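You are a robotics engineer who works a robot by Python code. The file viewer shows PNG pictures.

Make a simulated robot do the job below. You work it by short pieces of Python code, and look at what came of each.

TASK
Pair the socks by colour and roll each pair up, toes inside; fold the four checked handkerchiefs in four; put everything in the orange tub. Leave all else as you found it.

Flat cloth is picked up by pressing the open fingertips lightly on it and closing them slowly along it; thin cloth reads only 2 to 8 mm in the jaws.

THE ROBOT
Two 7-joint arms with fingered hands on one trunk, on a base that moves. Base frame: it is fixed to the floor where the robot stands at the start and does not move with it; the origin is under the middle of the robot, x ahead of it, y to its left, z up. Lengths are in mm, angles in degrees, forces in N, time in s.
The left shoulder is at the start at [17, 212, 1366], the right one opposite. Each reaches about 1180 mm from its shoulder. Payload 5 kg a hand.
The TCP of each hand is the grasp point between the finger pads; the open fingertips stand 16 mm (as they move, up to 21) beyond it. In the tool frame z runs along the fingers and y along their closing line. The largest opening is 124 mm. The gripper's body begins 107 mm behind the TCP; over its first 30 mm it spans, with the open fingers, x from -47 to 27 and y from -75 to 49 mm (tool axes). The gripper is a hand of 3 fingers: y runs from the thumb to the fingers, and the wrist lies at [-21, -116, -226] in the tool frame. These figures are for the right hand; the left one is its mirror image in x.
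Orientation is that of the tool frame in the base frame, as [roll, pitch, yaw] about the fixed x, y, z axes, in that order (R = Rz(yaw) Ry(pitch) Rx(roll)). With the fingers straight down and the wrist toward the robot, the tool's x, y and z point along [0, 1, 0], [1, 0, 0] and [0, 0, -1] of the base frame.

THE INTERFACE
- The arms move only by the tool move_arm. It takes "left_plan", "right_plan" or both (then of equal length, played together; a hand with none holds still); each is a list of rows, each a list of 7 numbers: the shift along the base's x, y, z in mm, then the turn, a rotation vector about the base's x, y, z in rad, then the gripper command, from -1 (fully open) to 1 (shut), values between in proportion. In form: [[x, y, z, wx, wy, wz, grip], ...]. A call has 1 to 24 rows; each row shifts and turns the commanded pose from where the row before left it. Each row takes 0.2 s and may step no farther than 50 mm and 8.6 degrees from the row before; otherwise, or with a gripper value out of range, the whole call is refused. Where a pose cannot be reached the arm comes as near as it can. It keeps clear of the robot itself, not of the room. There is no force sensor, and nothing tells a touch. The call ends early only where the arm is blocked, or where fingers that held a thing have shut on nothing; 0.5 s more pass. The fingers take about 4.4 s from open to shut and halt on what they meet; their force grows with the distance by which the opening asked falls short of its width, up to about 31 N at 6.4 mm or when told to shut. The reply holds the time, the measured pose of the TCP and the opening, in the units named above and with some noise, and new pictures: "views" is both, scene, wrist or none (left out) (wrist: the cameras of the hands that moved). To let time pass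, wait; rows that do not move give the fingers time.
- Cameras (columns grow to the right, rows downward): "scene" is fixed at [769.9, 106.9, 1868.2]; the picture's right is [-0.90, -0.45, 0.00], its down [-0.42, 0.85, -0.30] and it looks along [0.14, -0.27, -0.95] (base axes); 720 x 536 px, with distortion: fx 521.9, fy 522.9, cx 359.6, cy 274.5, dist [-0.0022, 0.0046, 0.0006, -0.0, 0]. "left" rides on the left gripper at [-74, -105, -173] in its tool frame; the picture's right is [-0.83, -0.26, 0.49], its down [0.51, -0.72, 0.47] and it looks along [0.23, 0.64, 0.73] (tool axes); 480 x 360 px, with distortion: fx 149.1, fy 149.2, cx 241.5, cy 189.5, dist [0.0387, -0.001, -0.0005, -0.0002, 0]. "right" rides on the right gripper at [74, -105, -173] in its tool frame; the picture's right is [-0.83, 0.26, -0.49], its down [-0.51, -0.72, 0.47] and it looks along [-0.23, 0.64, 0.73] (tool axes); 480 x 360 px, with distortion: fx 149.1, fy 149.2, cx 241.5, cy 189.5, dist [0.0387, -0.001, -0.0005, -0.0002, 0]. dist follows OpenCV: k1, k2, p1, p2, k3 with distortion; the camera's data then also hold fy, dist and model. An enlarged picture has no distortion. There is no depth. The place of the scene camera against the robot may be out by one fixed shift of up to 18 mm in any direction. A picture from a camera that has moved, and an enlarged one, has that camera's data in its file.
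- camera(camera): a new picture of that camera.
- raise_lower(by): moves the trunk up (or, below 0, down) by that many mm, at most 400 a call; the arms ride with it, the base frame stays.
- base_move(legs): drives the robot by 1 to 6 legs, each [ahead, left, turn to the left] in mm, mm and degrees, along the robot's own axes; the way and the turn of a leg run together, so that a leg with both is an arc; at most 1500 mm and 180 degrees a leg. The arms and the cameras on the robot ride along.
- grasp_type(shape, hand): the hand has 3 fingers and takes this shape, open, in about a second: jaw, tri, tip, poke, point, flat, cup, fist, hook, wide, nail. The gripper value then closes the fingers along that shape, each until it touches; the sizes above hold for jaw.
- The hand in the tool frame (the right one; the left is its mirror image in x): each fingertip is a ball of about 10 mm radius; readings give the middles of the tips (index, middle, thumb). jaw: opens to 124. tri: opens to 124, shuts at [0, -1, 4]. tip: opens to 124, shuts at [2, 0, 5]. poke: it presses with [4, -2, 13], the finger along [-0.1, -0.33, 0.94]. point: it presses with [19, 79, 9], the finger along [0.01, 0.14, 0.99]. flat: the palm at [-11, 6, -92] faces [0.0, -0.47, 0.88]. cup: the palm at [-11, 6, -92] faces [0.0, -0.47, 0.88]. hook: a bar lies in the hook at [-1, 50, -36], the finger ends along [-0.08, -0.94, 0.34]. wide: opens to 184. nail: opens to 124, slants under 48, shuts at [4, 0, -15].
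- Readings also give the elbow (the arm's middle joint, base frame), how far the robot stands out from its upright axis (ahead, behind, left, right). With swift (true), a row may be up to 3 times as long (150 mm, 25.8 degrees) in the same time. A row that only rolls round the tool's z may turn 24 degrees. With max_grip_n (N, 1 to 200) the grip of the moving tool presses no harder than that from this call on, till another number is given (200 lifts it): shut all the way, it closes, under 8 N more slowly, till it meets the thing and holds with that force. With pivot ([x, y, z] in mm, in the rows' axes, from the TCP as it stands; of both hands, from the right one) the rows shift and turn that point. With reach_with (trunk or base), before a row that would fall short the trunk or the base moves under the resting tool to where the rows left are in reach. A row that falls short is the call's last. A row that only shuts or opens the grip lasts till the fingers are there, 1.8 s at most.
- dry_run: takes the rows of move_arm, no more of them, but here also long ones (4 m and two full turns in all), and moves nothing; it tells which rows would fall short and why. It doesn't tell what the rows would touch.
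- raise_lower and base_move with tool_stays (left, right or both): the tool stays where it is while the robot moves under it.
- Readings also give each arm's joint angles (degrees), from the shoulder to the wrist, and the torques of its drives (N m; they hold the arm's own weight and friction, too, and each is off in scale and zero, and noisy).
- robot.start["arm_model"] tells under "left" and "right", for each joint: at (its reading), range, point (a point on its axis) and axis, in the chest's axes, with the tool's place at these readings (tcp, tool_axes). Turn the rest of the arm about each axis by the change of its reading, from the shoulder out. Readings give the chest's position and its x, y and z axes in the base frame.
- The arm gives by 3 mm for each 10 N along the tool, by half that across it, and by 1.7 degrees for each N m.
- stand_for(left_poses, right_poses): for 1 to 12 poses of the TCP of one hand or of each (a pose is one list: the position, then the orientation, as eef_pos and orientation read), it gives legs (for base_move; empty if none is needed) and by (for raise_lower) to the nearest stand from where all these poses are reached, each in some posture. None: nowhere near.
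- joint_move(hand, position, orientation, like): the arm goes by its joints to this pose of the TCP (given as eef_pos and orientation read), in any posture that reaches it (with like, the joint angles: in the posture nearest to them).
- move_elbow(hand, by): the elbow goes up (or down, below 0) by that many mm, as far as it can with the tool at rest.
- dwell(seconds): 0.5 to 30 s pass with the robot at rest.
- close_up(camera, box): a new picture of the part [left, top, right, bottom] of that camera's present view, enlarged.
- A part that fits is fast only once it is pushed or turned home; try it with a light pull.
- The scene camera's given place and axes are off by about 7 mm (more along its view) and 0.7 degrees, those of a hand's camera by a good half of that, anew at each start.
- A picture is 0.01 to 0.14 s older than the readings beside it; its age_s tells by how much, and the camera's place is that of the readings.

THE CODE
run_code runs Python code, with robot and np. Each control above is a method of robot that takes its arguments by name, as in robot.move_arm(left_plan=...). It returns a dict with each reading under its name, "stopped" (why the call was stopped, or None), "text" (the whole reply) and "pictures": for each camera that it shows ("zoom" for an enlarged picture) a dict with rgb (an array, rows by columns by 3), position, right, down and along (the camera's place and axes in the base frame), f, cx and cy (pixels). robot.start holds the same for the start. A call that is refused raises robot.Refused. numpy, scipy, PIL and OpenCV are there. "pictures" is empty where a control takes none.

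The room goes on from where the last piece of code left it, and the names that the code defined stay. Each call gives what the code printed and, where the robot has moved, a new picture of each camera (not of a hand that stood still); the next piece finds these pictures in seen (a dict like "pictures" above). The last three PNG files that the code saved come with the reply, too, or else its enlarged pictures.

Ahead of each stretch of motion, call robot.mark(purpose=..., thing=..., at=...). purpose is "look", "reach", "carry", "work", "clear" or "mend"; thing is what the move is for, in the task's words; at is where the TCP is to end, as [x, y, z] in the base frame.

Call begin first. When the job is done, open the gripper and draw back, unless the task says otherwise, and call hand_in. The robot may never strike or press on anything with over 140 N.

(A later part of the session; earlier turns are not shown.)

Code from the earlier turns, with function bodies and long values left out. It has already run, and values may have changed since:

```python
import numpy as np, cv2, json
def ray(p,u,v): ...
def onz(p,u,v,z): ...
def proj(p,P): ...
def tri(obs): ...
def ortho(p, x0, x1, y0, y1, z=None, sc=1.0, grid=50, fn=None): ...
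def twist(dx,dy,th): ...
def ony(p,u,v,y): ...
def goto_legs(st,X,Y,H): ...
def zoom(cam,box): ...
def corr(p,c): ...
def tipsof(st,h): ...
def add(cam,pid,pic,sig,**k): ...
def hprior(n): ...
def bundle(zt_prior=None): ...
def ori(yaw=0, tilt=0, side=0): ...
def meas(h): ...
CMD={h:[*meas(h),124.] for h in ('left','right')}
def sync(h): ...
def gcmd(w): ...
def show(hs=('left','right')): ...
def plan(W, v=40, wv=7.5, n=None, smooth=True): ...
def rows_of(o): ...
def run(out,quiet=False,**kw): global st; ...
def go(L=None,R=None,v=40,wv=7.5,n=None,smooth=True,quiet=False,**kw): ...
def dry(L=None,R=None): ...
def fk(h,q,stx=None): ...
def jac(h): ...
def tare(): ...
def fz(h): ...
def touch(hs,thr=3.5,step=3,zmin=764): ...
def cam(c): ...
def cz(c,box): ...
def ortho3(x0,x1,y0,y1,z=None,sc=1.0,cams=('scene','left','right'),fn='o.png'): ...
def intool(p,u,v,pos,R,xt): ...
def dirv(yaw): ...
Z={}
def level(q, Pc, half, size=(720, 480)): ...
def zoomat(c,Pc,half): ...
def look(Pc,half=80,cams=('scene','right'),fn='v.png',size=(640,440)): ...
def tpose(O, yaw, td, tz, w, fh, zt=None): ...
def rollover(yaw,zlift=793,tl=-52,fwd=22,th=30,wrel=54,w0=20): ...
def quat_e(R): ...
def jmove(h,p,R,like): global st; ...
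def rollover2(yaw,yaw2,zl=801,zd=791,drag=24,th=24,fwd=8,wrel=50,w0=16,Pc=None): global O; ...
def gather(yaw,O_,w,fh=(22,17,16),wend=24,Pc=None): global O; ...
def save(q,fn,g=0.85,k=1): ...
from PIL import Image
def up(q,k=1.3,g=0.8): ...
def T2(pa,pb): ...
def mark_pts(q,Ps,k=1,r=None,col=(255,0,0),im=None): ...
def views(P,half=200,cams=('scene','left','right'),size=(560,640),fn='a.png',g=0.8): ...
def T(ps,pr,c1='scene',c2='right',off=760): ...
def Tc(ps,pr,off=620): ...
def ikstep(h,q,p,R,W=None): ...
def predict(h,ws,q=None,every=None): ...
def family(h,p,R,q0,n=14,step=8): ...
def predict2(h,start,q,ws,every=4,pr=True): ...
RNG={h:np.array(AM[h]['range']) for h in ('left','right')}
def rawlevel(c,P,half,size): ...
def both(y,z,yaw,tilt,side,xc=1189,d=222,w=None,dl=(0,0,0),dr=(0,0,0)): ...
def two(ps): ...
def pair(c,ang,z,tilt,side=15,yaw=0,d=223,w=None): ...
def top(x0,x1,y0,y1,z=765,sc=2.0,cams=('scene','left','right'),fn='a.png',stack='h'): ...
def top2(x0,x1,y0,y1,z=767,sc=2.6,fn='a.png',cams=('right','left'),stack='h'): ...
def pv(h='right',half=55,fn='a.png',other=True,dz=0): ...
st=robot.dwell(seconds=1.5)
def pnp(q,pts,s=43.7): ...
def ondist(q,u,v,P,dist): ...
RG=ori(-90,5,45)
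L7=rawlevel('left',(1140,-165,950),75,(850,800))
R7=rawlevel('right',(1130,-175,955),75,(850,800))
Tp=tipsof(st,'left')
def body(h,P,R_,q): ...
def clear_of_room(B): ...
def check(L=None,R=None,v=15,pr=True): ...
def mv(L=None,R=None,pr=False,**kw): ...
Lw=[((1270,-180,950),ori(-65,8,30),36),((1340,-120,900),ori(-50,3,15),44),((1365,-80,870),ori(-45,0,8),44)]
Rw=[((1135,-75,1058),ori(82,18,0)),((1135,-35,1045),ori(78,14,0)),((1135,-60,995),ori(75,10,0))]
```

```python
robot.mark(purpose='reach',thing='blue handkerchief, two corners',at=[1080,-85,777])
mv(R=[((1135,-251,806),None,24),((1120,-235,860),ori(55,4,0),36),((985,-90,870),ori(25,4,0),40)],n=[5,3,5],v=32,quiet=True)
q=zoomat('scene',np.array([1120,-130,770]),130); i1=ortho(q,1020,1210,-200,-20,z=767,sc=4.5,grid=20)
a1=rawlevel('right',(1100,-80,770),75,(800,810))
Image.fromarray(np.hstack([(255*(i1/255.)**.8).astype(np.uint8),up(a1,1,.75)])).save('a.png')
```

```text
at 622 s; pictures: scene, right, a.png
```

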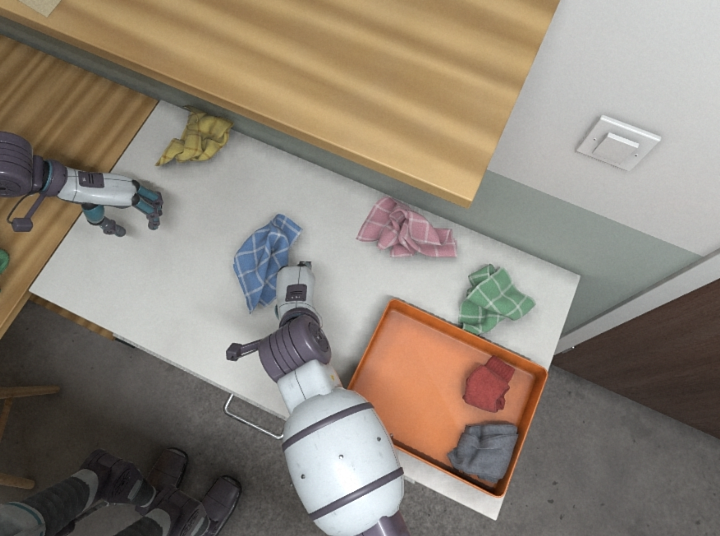

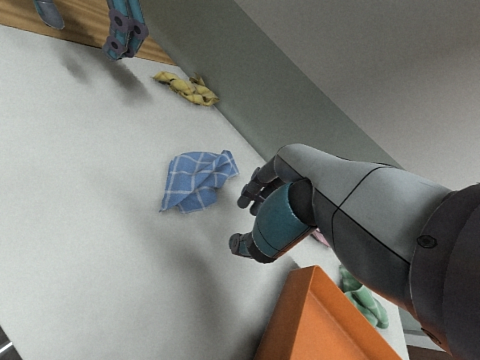

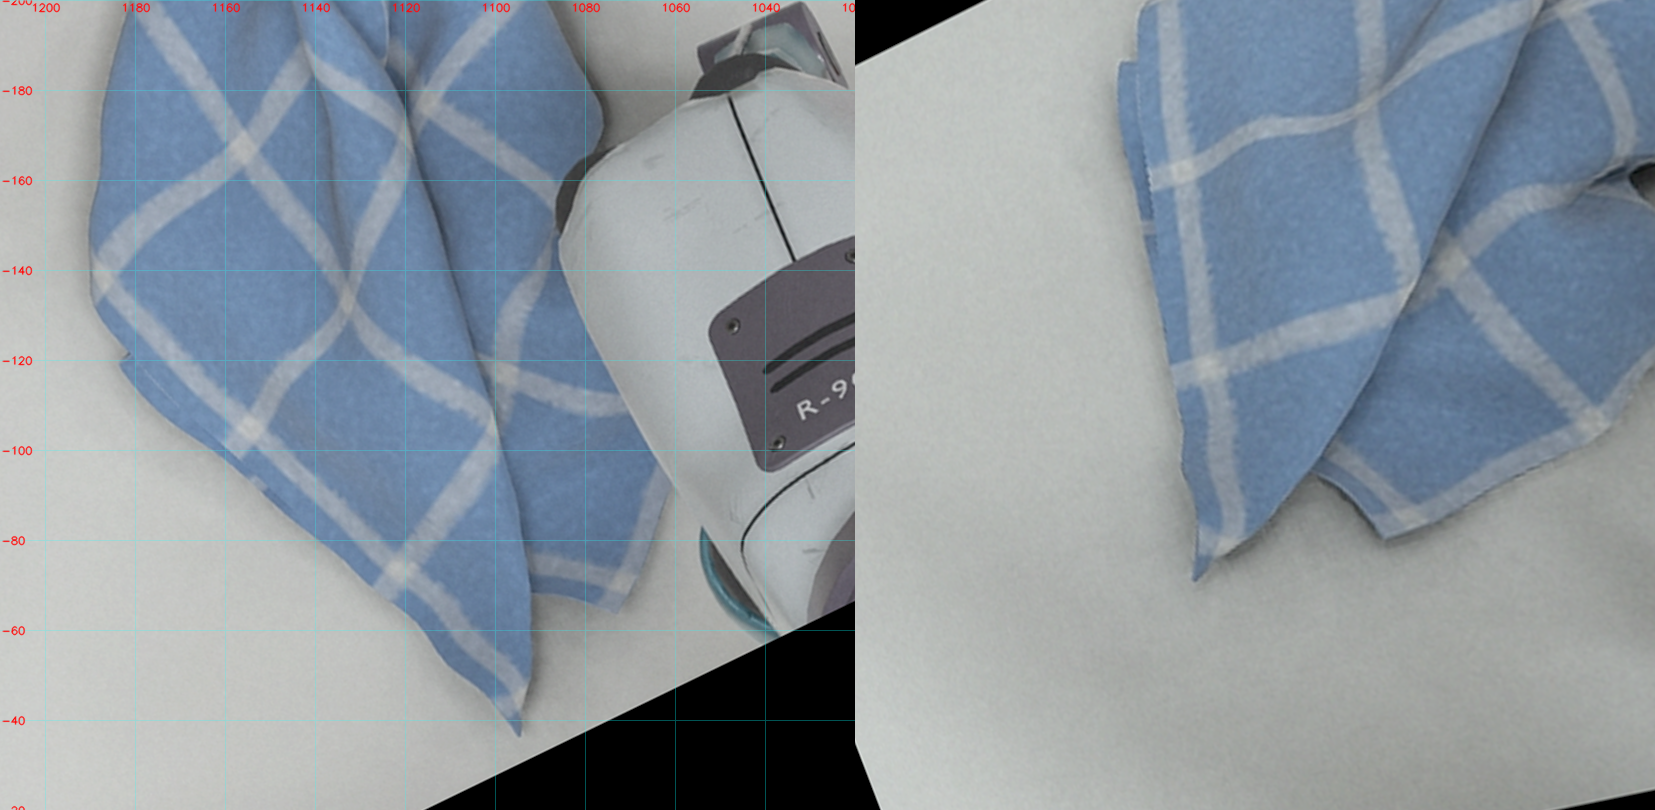

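```python
def hpose(h,F,yaw,w,z,tilt=1,side=0):
    # pose with the middle between the two fingertips over F
    m=1 if h=='right' else -1; R_=ori(yaw,tilt,side); off=R_.apply([-4*m,w/2+10.5,5]); e=np.array([3,-1,0.]) if h=='left' else np.array([-.5,0,0.])
    return (np.array([F[0]-off[0],F[1]-off[1],z])-e,R_,max(w,0))
robot.mark(purpose='reach',thing='blue handkerchief, first corner',at=[1112,-72,775])
FC=(1117,-84)
Lw=[((1220,-55,850),ori(-15,0,4),36),hpose('left',FC,24,36,802)]
Rw=[((940,-70,880),ori(25,4,-10),40),((930,-65,880),ori(25,4,-15),40)]
print(check(L=Lw,R=Rw)); 
```

```text
l OK  end [50, 15, -78, 103, 4, -103, 97] margin [101, 38, 60, 24, 96, 12, 75] j6 -103.0 -36.0 step 9.2 err 0.0 room 105
r OK  end [36, 69, -52, 115, 64, -33, 20] margin [102, 78, 95, 25, 100, 64, 138] j6 -51.0 -33.0 step 1.9 err 0.0 room 126
arms apart 59 tcp dist 185..380 end 185
True
at 622 s; pictures: none, as the robot has not moved
```

```python
FC=(1113,-85)
Lw=[((1220,-55,850),ori(-15,0,4),36),hpose('left',FC,19,36,800)]
mv(L=Lw,R=Rw,v=26)
def aim(h,zc=764,half=60,fn='a.png',extra=()):
    Tp=tipsof(st,h); P=Tp.mean(0); P[2]=zc; q=rawlevel(h,P,half,(860,700))
    im=mark_pts(q,Tp,1,9,(0,255,0)); im=mark_pts(q,[[p[0],p[1],zc] for p in Tp]+list(extra),1,None,(255,0,0),im)
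    i2=ortho(q,P[0]-70,P[0]+70,P[1]-70,P[1]+70,z=zc,sc=5,grid=20); i2=(255*(i2/255.)**.8).astype(np.uint8)
    for p in Tp: cv2.circle(i2,(int((P[0]+70-p[0])*5),int((p[1]-P[1]+70)*5)),45,(0,255,0),1,cv2.LINE_AA)
    Image.fromarray(np.hstack([im,cv2.resize(i2,(700,700))])).save(fn); print(Tp.round(1)); return q
aim('left',766);
```

```text
l t 625.4 p [1097.0, -59.3, 800.8] err [0.1, -1.0, 0.8] rot [-0.2, 0.3, 0.0] w 36.9 low 786.0 tq [29.2, -3.27, 13.02, 9.95, -1.59, 0.2] q [50, 16, -78, 104, 4, -100, 94]
r t 625.4 p [929.8, -66.9, 878.9] err [-0.2, -1.9, -1.1] rot [0.1, 0.0, 0.2] w 41.0 low 861.9 tq [20.38, 25.13, 16.75, 6.8, 0.32, 1.55] q [36, 69, -52, 114, 64, -34, 19]
[[1098.5  -88.1  796. ]
 [1121.1  -81.   796.5]
 [1087.5  -32.4  796.9]]
at 625 s; pictures: scene, right, left, a.png
```

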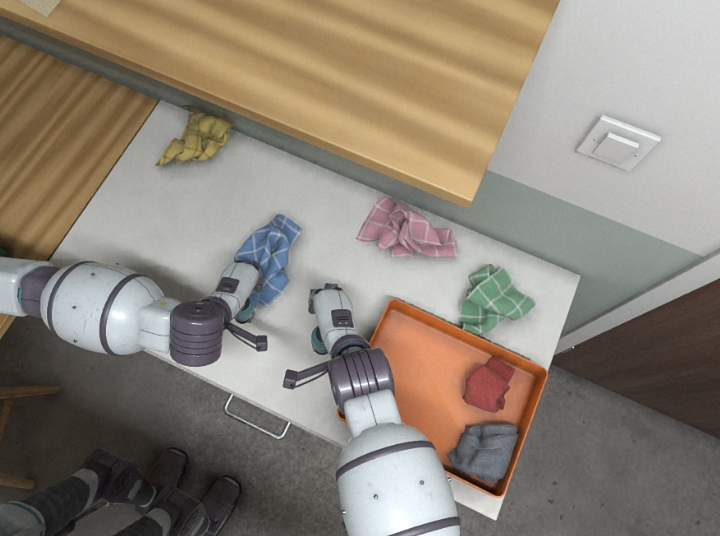

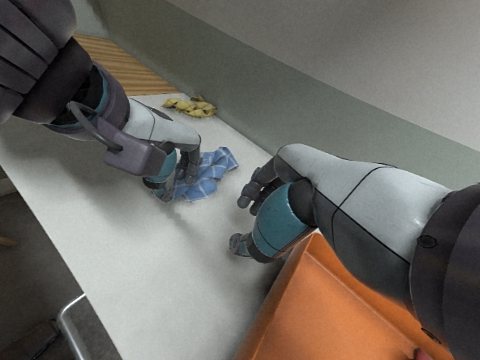

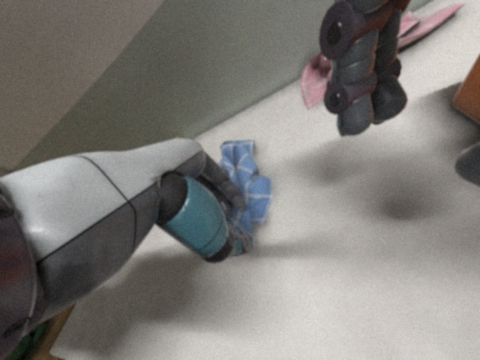

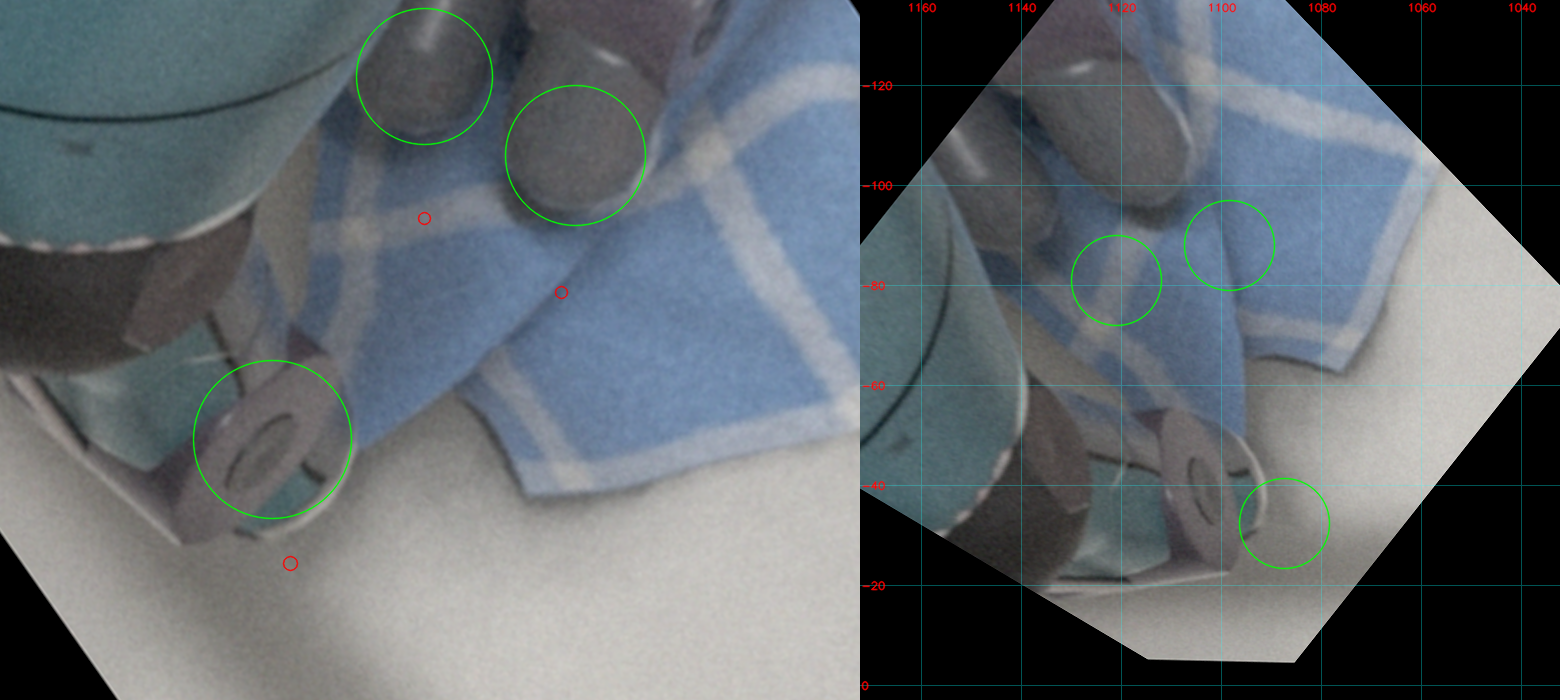

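```python
def hpinch(h,P0,yaw,w,tilt=1,side=0,grip=14,look=True):
    tare(); K='L' if h=='left' else 'R'; d=dirv(yaw); P0=np.array(P0,float)
    go(**{K:[(P0,ori(yaw,tilt,side),w)]},v=9,quiet=True); f=fz(h)
    go(**{K:[(P0+d*(w/2-3),None,0),(None,None,0)]},n=[int(w/5)+2,2],max_grip_n=grip); print('press',f,fz(h),st[h+'_fingertips'])
P0=CMD['left'][0]+[8.5,-1,0]; P0[2]=773.5
hpinch('left',P0,19,36)
robot.mark(purpose='carry',thing='blue handkerchief, first corner',at=[1235,-60,850])
go(L=[(CMD['left'][0]+[6,0,30],)],v=10)
pv('left',70,dz=10)
```

```text
l t 628.9 p [1110.0, -74.7, 774.0] err [-0.3, -1.2, 0.5] rot [-0.2, 0.3, 0.0] w 8.3 low 760.5 tq [30.51, -2.16, 13.3, 8.91, -1.8, 0.03] q [49, 18, -79, 101, 4, -95, 94]
press 0.5 -0.2 [[-9.1, 9.1, 3.6], [16.1, 9.8, 3.6], [0.3, -4.4, -0.2]]
l t 630.4 p [1115.7, -74.9, 804.1] err [-0.6, -1.4, 0.6] rot [-0.2, -0.2, -0.1] w 8.1 low 790.7 tq [30.81, -2.94, 14.28, 10.15, -1.58, 0.03] q [51, 18, -78, 104, 5, -98, 93]
at 630 s; pictures: scene, left, a.png
```

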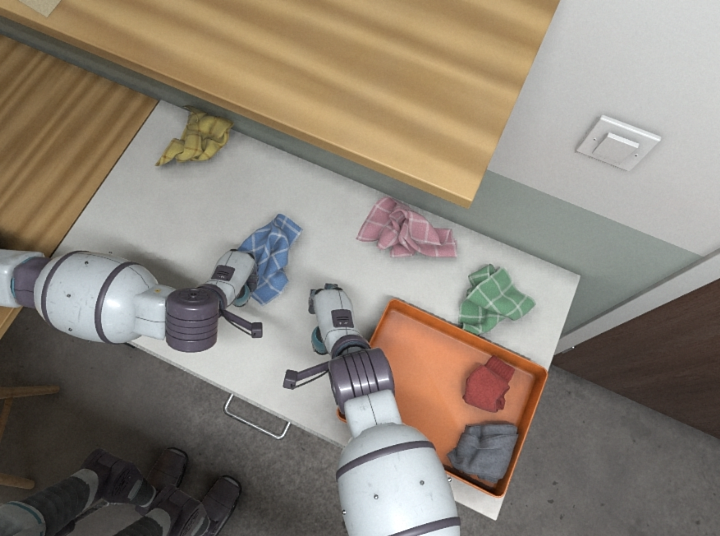

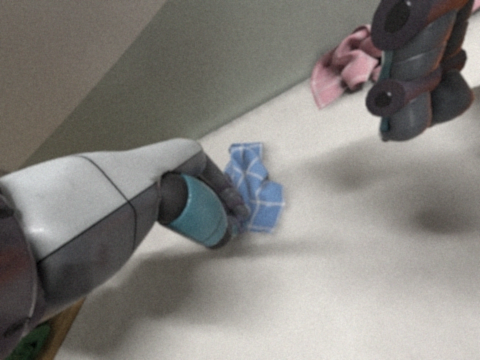

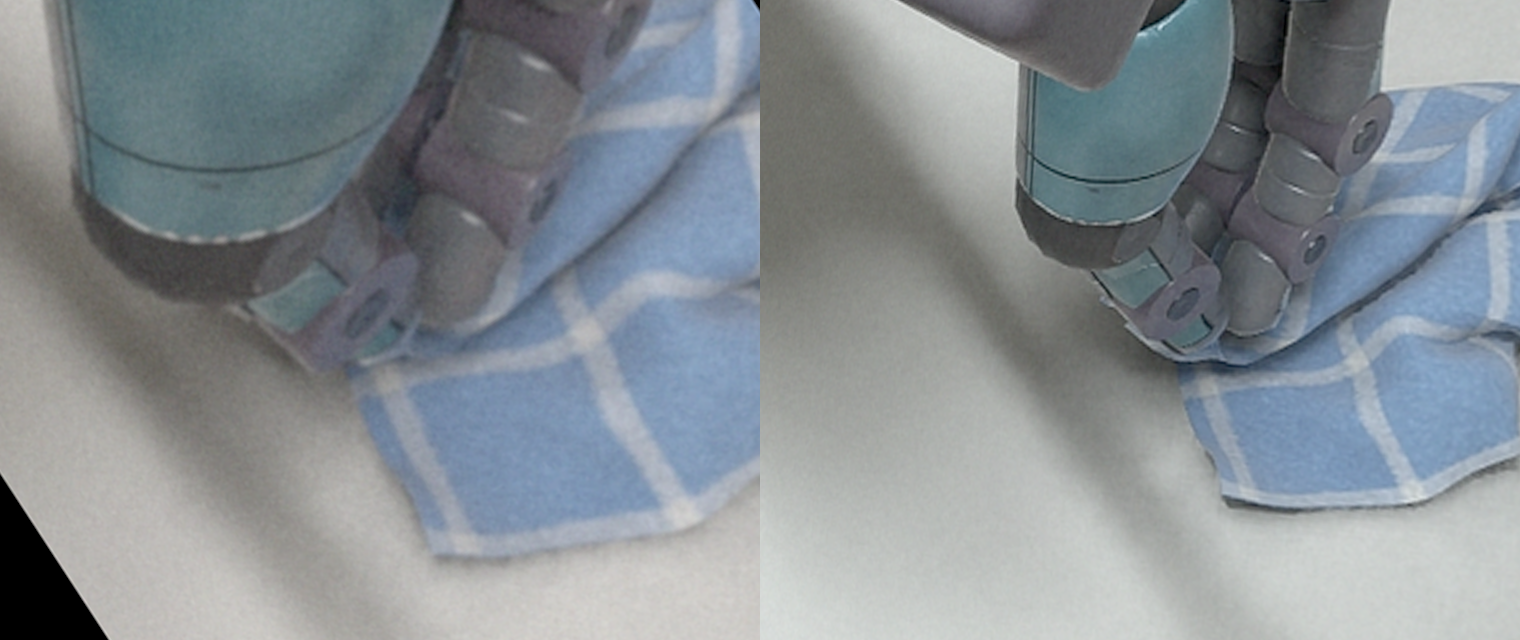

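```python
FB=(1096,-110)
Lw=[((1175,-68,845),ori(5,0,6)),((1262,-62,850),ori(-12,0,15))]
Rw=[((975,-70,860),ori(25,3,-8),38),hpose('right',FB,25,38,805)]
mv(L=Lw,R=Rw,v=20)
aim('right',764); pv('left',90,'b.png',dz=20)
```

```text
l t 633.1 p [1261.9, -63.4, 850.0] err [-0.1, -1.4, 0.0] rot [0.0, 0.1, 0.2] w 8.1 low 832.3 tq [27.74, 10.53, 16.82, 8.38, -0.98, 1.09] q [52, 50, -74, 119, 26, -54, 70]
r t 633.1 p [1087.4, -83.5, 803.7] err [-0.2, -2.0, -1.3] rot [0.2, 0.3, 0.1] w 38.3 low 788.9 tq [23.24, 14.08, 13.88, 11.04, -0.33, 1.18] q [38, 45, -58, 114, 24, -58, 38]
[[1106.8 -106.2  798.9]
 [1085.  -116.2  799.2]
 [1075.   -56.1  799.8]]
at 633 s; pictures: scene, right, left, a.png, b.png
```

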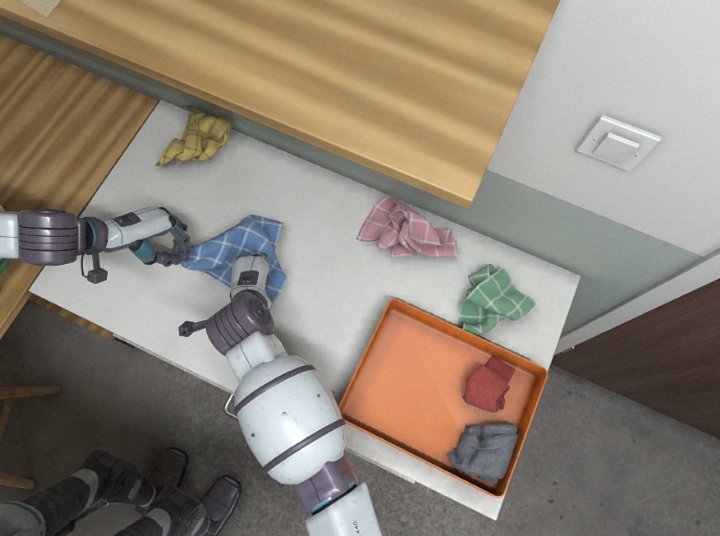

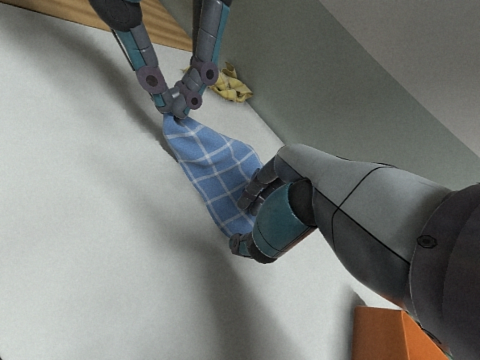

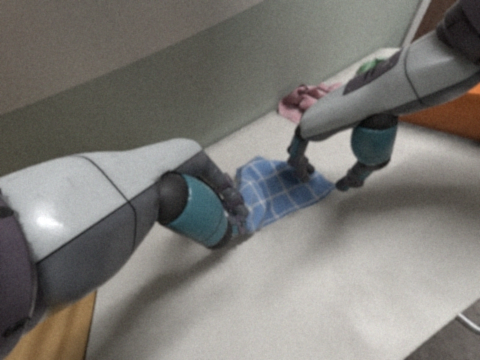

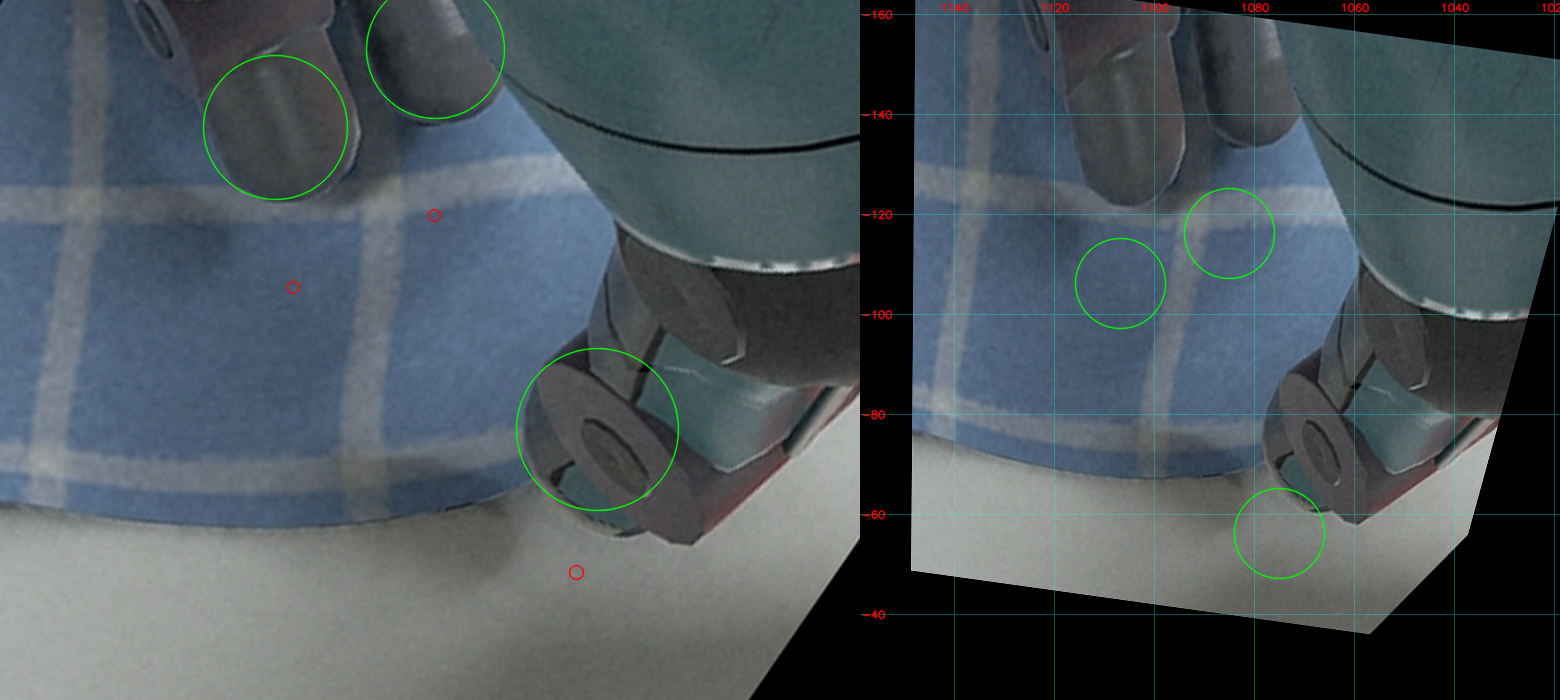

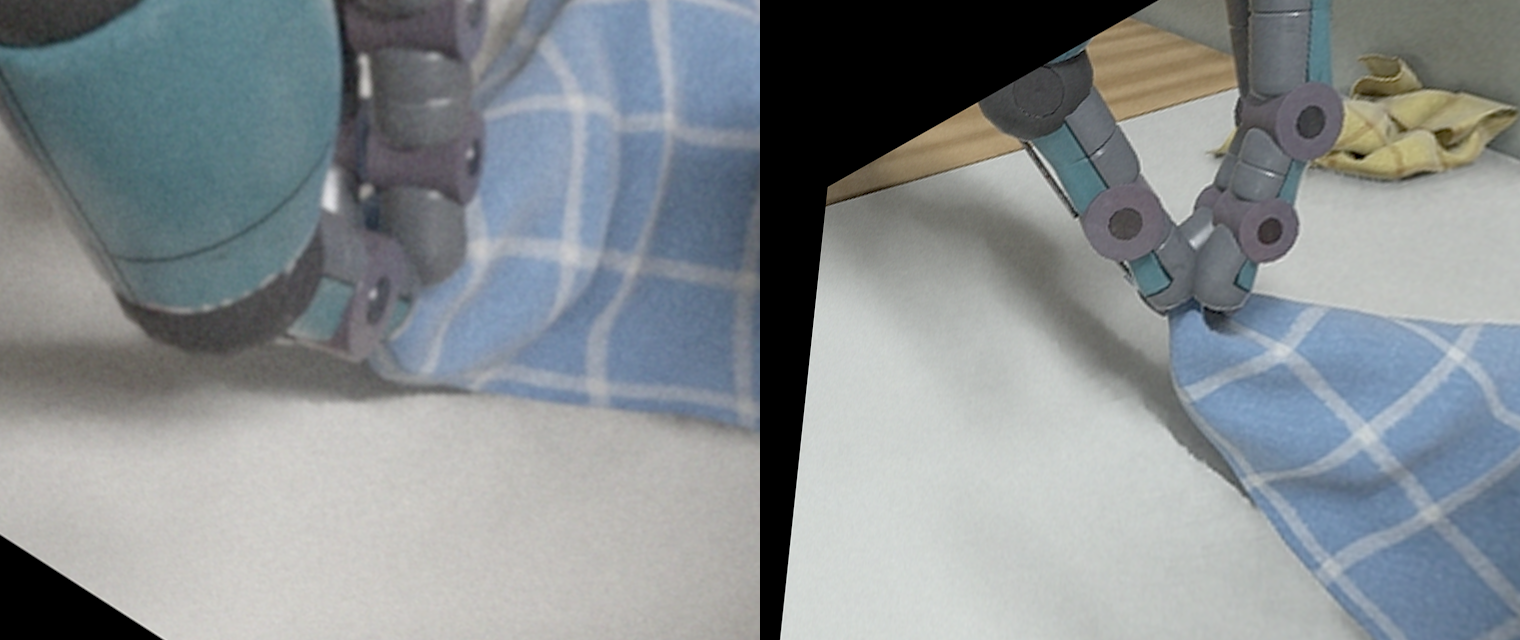

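```python
robot.mark(purpose='reach',thing='blue handkerchief, second corner',at=[1083,-108,776])
p,R_,w=hpose('right',(1088,-119),20,43,775)
go(R=[(p+[0,1.5,14],R_,w)],v=12,quiet=True)
hpinch('right',p+[0,1.5,0],20,43,tilt=1.5)
go(R=[(CMD['right'][0]+[0,0,30],)],v=10)
pv('right',70,dz=10)
```

```text
r t 637.6 p [1087.4, -105.3, 776.0] err [-0.2, -1.9, 1.0] rot [0.1, 0.1, 0.3] w 9.7 low 762.7 tq [21.83, 13.32, 12.14, 9.82, -0.17, 0.68] q [36, 42, -56, 109, 20, -57, 41]
press 7.6 4.1 [[7.5, 8.7, 3.5], [-16.2, 13.9, 3.5], [0.5, -7.2, 0.0]]
!!  stopped in row 3 (right hand): the held thing left the tool; the commanded pose is now the measured one {'stopped in row 3 (right hand)': 'the held thing left the tool; the commanded pose is now the measured one'}
r t 639.2 p [1087.1, -104.9, 804.0] err [-0.5, -1.5, -1.0] rot [0.2, 0.2, 0.2] w 0.0 low 789.0 tq [25.84, 12.95, 14.65, 11.43, -0.37, 1.13] q [37, 43, -55, 112, 22, -60, 41]
at 639 s; pictures: scene, right, a.png
```

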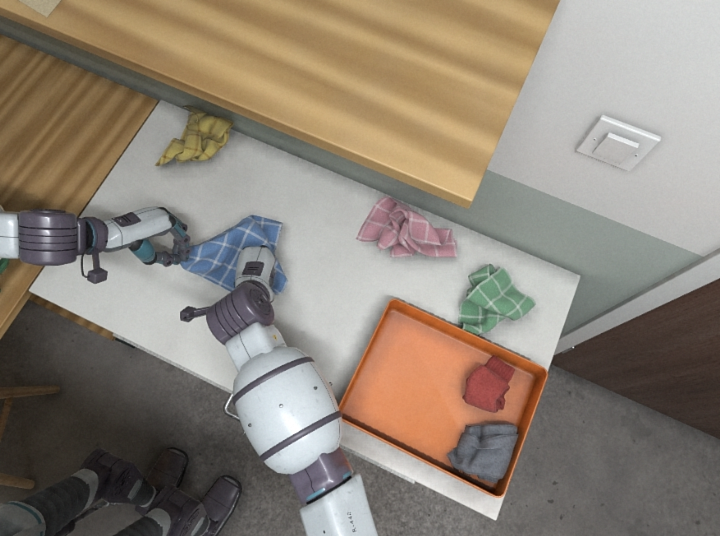

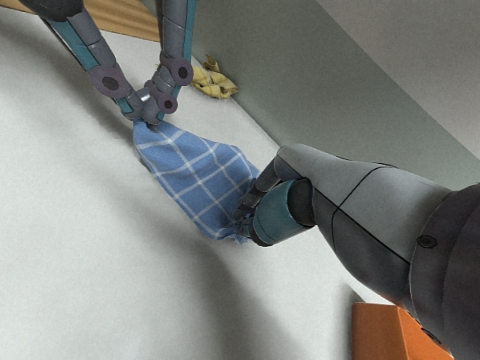

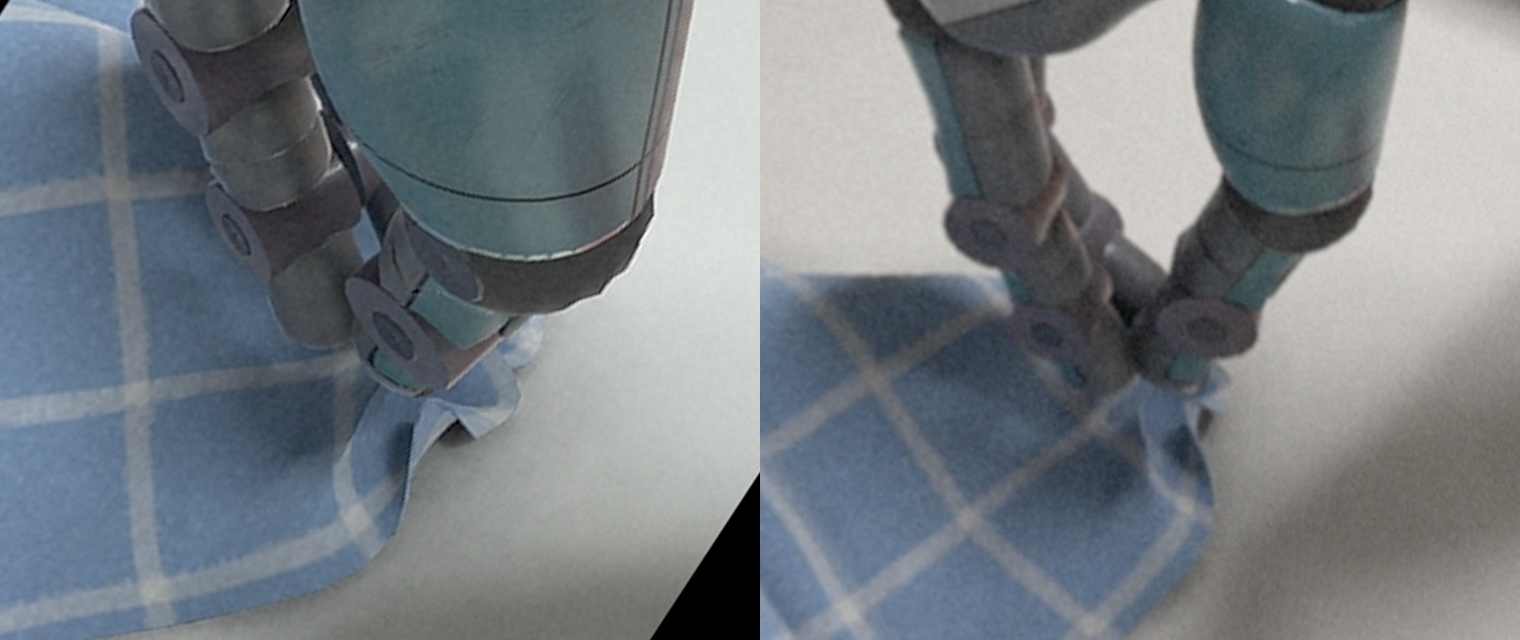

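```python
sync('right'); CMD['right'][2]=0
robot.mark(purpose='mend',thing='blue handkerchief, hang it to take the second corner',at=[1200,-60,1085])
Lw=[((1255,-55,900),ori(-14,3,12)),((1215,-55,1000),ori(-20,5,10)),((1200,-60,1085),ori(-25,8,8))]
Rw=[((1050,-85,850),ori(15,0,-15),30),((1030,-70,870),ori(8,0,-28),44),((1030,-60,875),ori(5,0,-35),44)]
mv(L=Lw,R=Rw,v=18)
st=robot.dwell(seconds=1)
views((1190,-80,900),130,cams=('scene','right','left'))
```

```text
l t 643.0 p [1200.4, -61.4, 1085.2] err [0.4, -1.4, 0.2] rot [-0.1, 0.1, 0.4] w 8.1 low 1070.8 tq [30.46, 5.66, 17.96, 3.64, -1.15, 1.17] q [71, 46, -69, 133, 40, -71, 61]
r t 643.0 p [1030.2, -59.6, 875.5] err [0.2, 0.4, 0.5] rot [0.1, -0.2, 0.2] w 44.5 low 851.9 tq [19.31, 22.65, 14.96, 9.95, 0.21, 1.62] q [24, 59, -41, 117, 49, -36, 53]
at 646 s; pictures: scene, right, left, a.png
```

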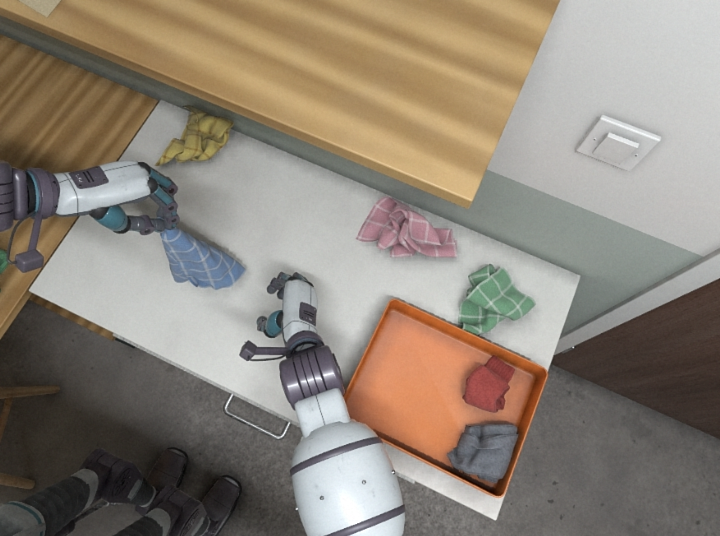

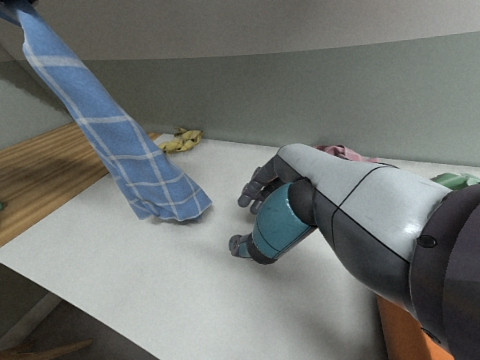

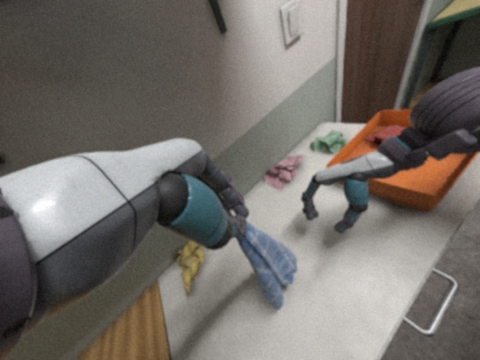

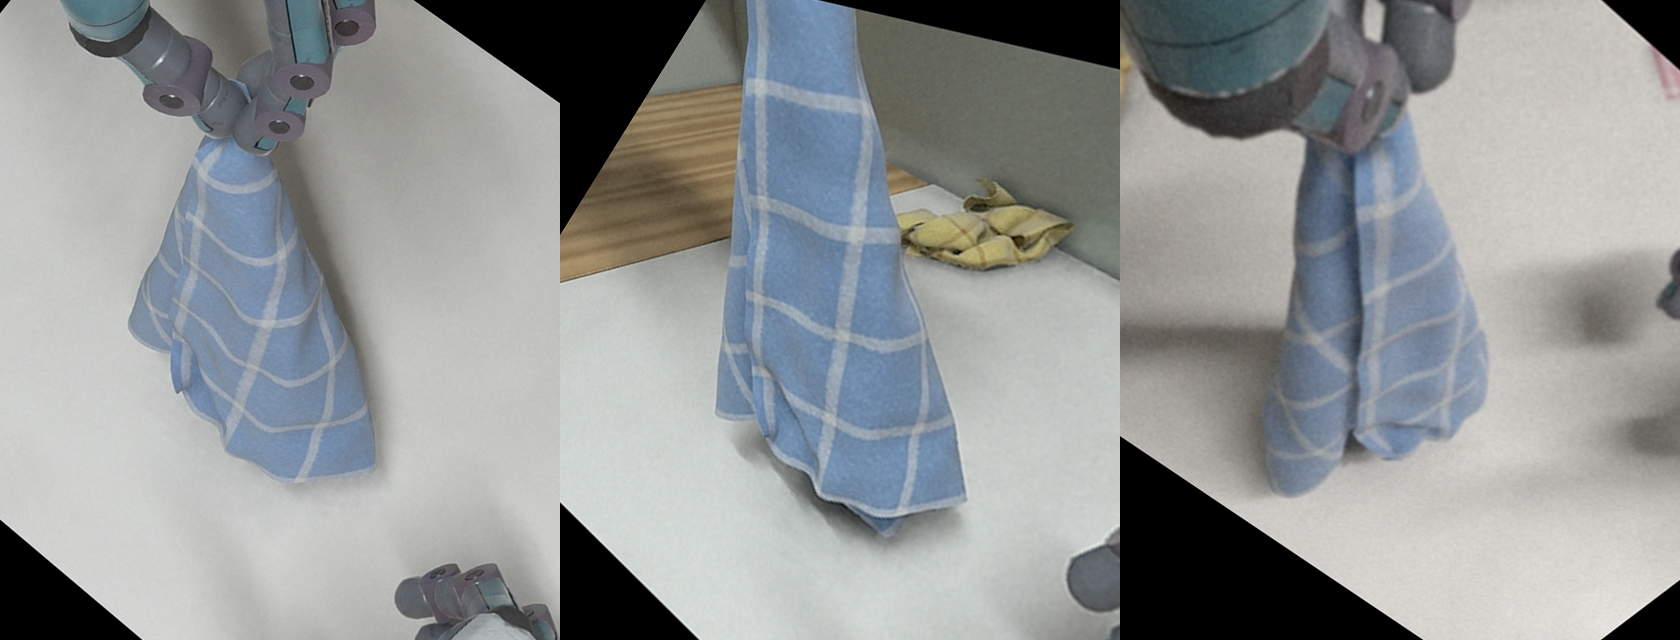

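```python
def vw(P,half,cams=('scene','right','left'),size=(600,700),fn='a.png',g=0.7,tips=None):
    P=np.array(P,float); ims=[]
    for c in cams:
        Z[c]=level(zoomat(c,P,half*1.6),P,half,size) if c=='scene' else rawlevel(c,P,half,size)
        im=up(Z[c],1,g)
        if tips: im=mark_pts(Z[c],tipsof(st,tips),1,9,(0,255,0),im)
        ims.append(im)
    Image.fromarray(np.hstack(ims)).save(fn); global VW; VW=(cams,size[0])
def TT(*pts):
    obs=[(Z[VW[0][int(u//VW[1])]],u%VW[1],v) for u,v in pts]; P,r=tri(obs); return P.tolist(),[float(a) for a in r]
vw((1175,-45,850),60)
```

```text
at 648 s; pictures: a.png
```

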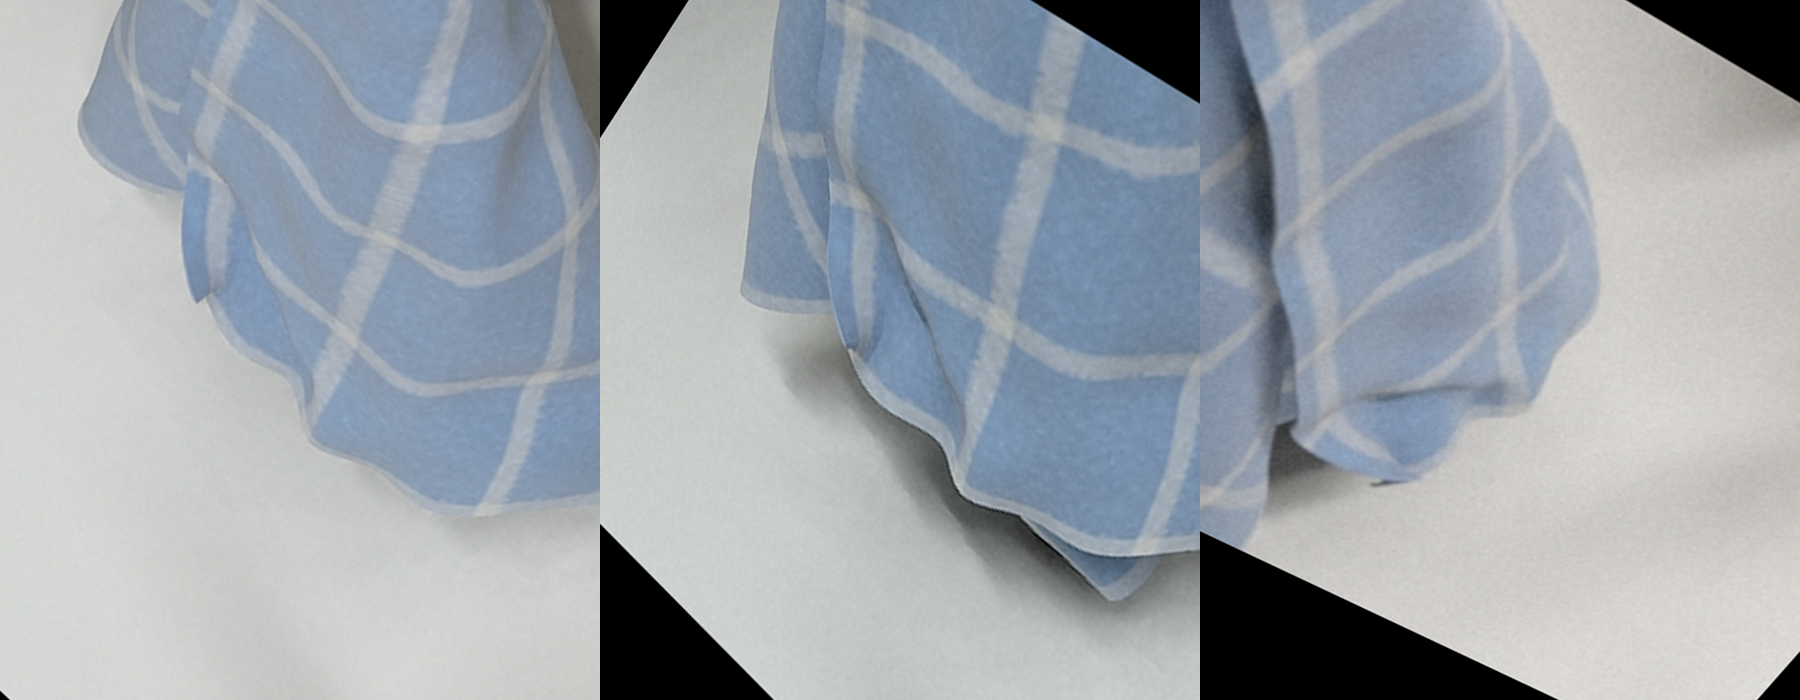

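```python
for n_,pts in [('B',[(197,302),(848,348),(1415,478)]),('e1',[(188,170),(830,192),(1292,432)]),('x11',[(345,335),(1000,322),(1508,385)]),('x10',[(315,428),(965,478),(1520,410)]),('x21',[(380,238),(1045,128),(1510,305)]),('e2',[(192,75),(828,15),(1297,368)]),('lobe',[(165,170),(810,245)]),('lobeB',[(180,192),(825,310),(1240,497)])]:
    print(n_,TT(*pts),TT(*pts[:2]))
print(st['left_eef_pos'])
```

```text
B ([1197.4, -34.0, 832.5], [3.1, 8.0, 5.2]) ([1195.5, -35.9, 836.0], [5.4, 5.4])
e1 ([1217.3, -40.2, 858.1], [4.2, 6.8, 3.0]) ([1211.1, -39.6, 865.6], [5.0, 5.0])
x11 ([1173.2, -52.5, 851.0], [2.3, 13.0, 14.8]) ([1167.3, -57.1, 861.2], [5.3, 5.3])
x10 ([1170.6, -49.2, 811.3], [2.8, 8.6, 6.6]) ([1167.3, -51.0, 817.7], [5.4, 5.4])
x21 ([1171.6, -56.8, 897.1], [3.8, 14.4, 17.9]) ([1166.0, -63.0, 906.3], [5.0, 5.0])
e2 ([1213.6, -39.6, 904.4], [2.7, 7.0, 4.4]) ([1211.4, -41.1, 907.3], [4.7, 4.7])
lobe ([1223.5, -38.7, 841.7], [5.1, 5.1]) ([1223.5, -38.7, 841.7], [5.1, 5.1])
lobeB ([1233.7, -43.6, 809.1], [4.0, 6.8, 2.8]) ([1229.5, -43.6, 814.9], [5.2, 5.2])
[1200.2, -61.7, 1085.3]
at 648 s; pictures: none, as the robot has not moved
```

```python
Lw=[((1175,-10,1085),ori(8,18,22)),((1215,-22,1025),ori(12,12,18)),((1330,-60,880),ori(12,5,18)),((1410,-85,805),ori(10,0,22))]
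Rw=[((985,-20,880),ori(5,5,-25),44),((985,-10,880),ori(5,10,-20)),((1000,0,880),ori(5,15,-15)),((1020,10,875),ori(5,18,-12))]
print(check(L=Lw,R=Rw))
```

```text
l BAD end [46, 62, -73, 114, 16, -43, 93] margin [99, 61, 74, 0, 123, 19, 75] j6 -96.0 -43.0 step 5.3 err 0.0 room 100
r OK  end [2, 54, -31, 133, -2, -47, 64] margin [68, 77, 106, 11, 115, 68, 108] j6 -47.0 -35.0 step 2.7 err 0.0 room 128
arms apart 182 tcp dist 269..407 end 407
False
at 648 s; pictures: none, as the robot has not moved
```

```python
Lw=[((1165,-45,1085),ori(5,10,22)),((1210,-50,1022),ori(10,8,18)),((1330,-70,880),ori(12,5,18)),((1410,-85,805),ori(10,0,22))]
robot.mark(purpose='mend',thing='blue handkerchief, trail it onto the table',at=[1410,-85,805])
mv(L=Lw,R=Rw,v=22,pr=True)
top2(1020,1440,-190,130,sc=2.0,cams=('scene','right'))
```

```text
l OK  end [46, 62, -73, 114, 16, -43, 94] margin [99, 61, 74, 6, 123, 25, 76] j6 -90.0 -43.0 step 4.9 err 0.0 room 100
r OK  end [2, 54, -31, 133, -2, -47, 64] margin [68, 77, 106, 11, 115, 68, 108] j6 -47.0 -35.0 step 2.3 err 0.0 room 128
arms apart 193 tcp dist 267..407 end 407
l t 653.5 p [1409.6, -86.6, 805.8] err [-0.4, -1.6, 0.8] rot [-0.3, -0.0, 0.2] w 8.1 low 786.5 tq [23.26, 17.32, 16.89, 6.6, -1.2, 0.73] q [46, 62, -73, 114, 16, -43, 94]
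r t 653.5 p [1019.5, 10.2, 874.8] err [-0.5, 0.2, -0.2] rot [-0.0, 0.0, 0.0] w 44.5 low 851.8 tq [10.51, 19.74, 11.38, 13.06, -0.55, 1.41] q [2, 54, -31, 133, -2, -47, 64]
at 654 s; pictures: scene, right, left, a.png
```

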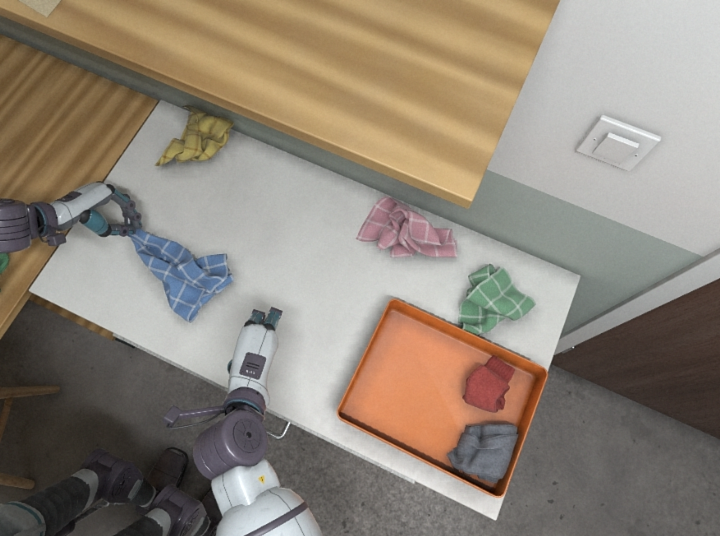

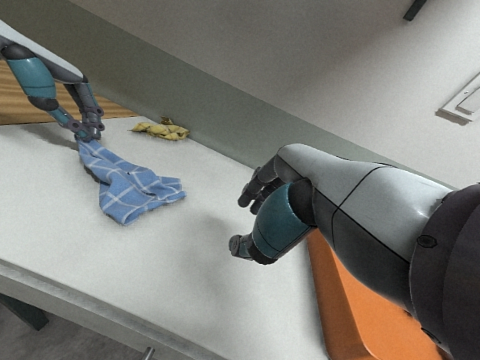

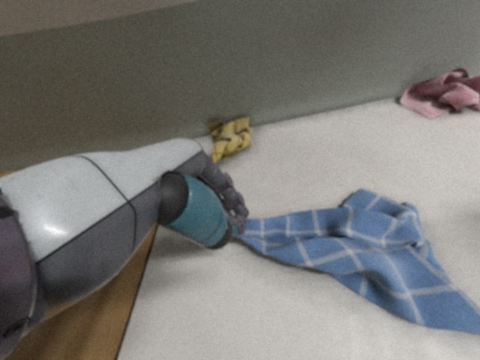

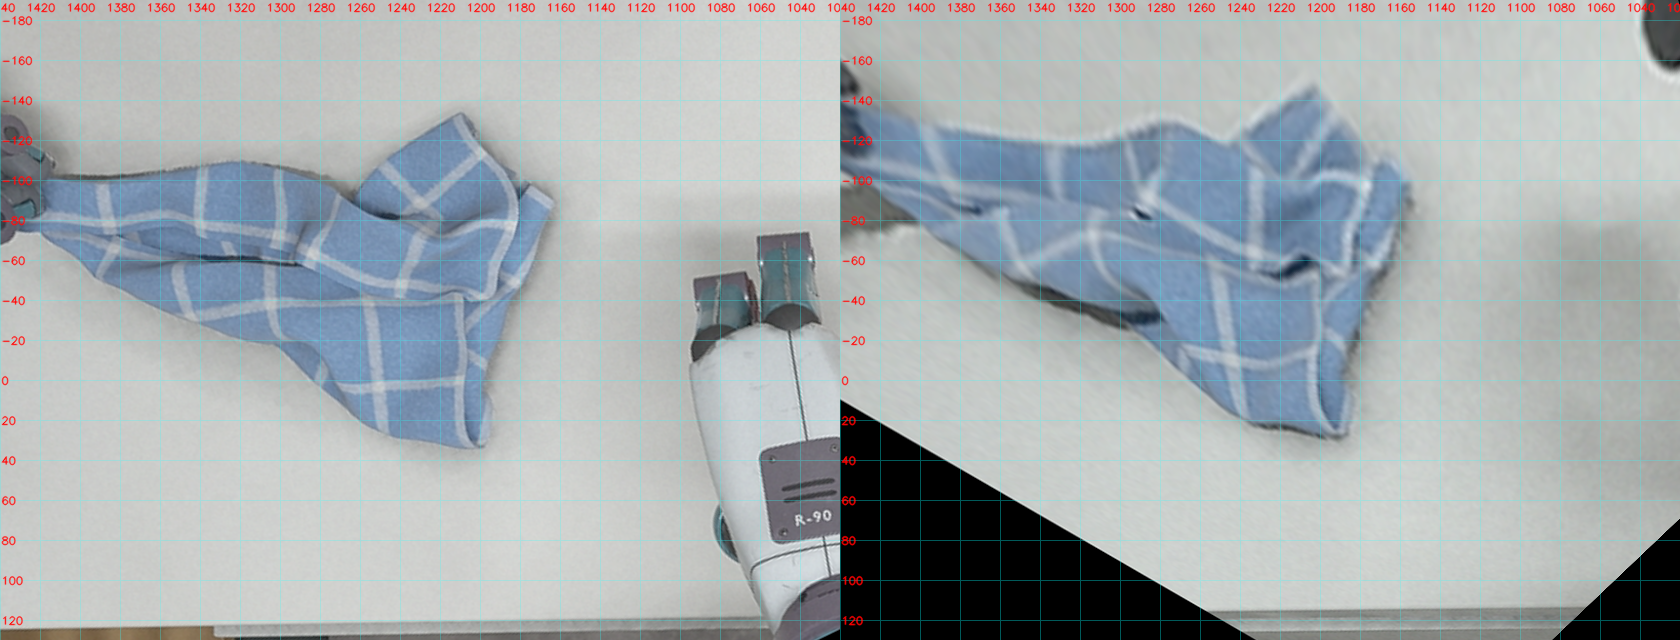

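```python
q=zoomat('scene',np.array([1225,-50,770]),110); i1=ortho(q,1140,1320,-145,45,z=772,sc=4.5,grid=20)
a1=rawlevel('right',(1215,-55,775),80,(900,855))
Image.fromarray(np.hstack([(255*(i1/255.)**.8).astype(np.uint8),up(a1,1,.75)])).save('a.png')
a2=rawlevel('left',(1215,-55,775),90,(1000,760)); Image.fromarray(up(a2,1,.7)).save('b.png')
```

```text
at 654 s; pictures: a.png, b.png
```

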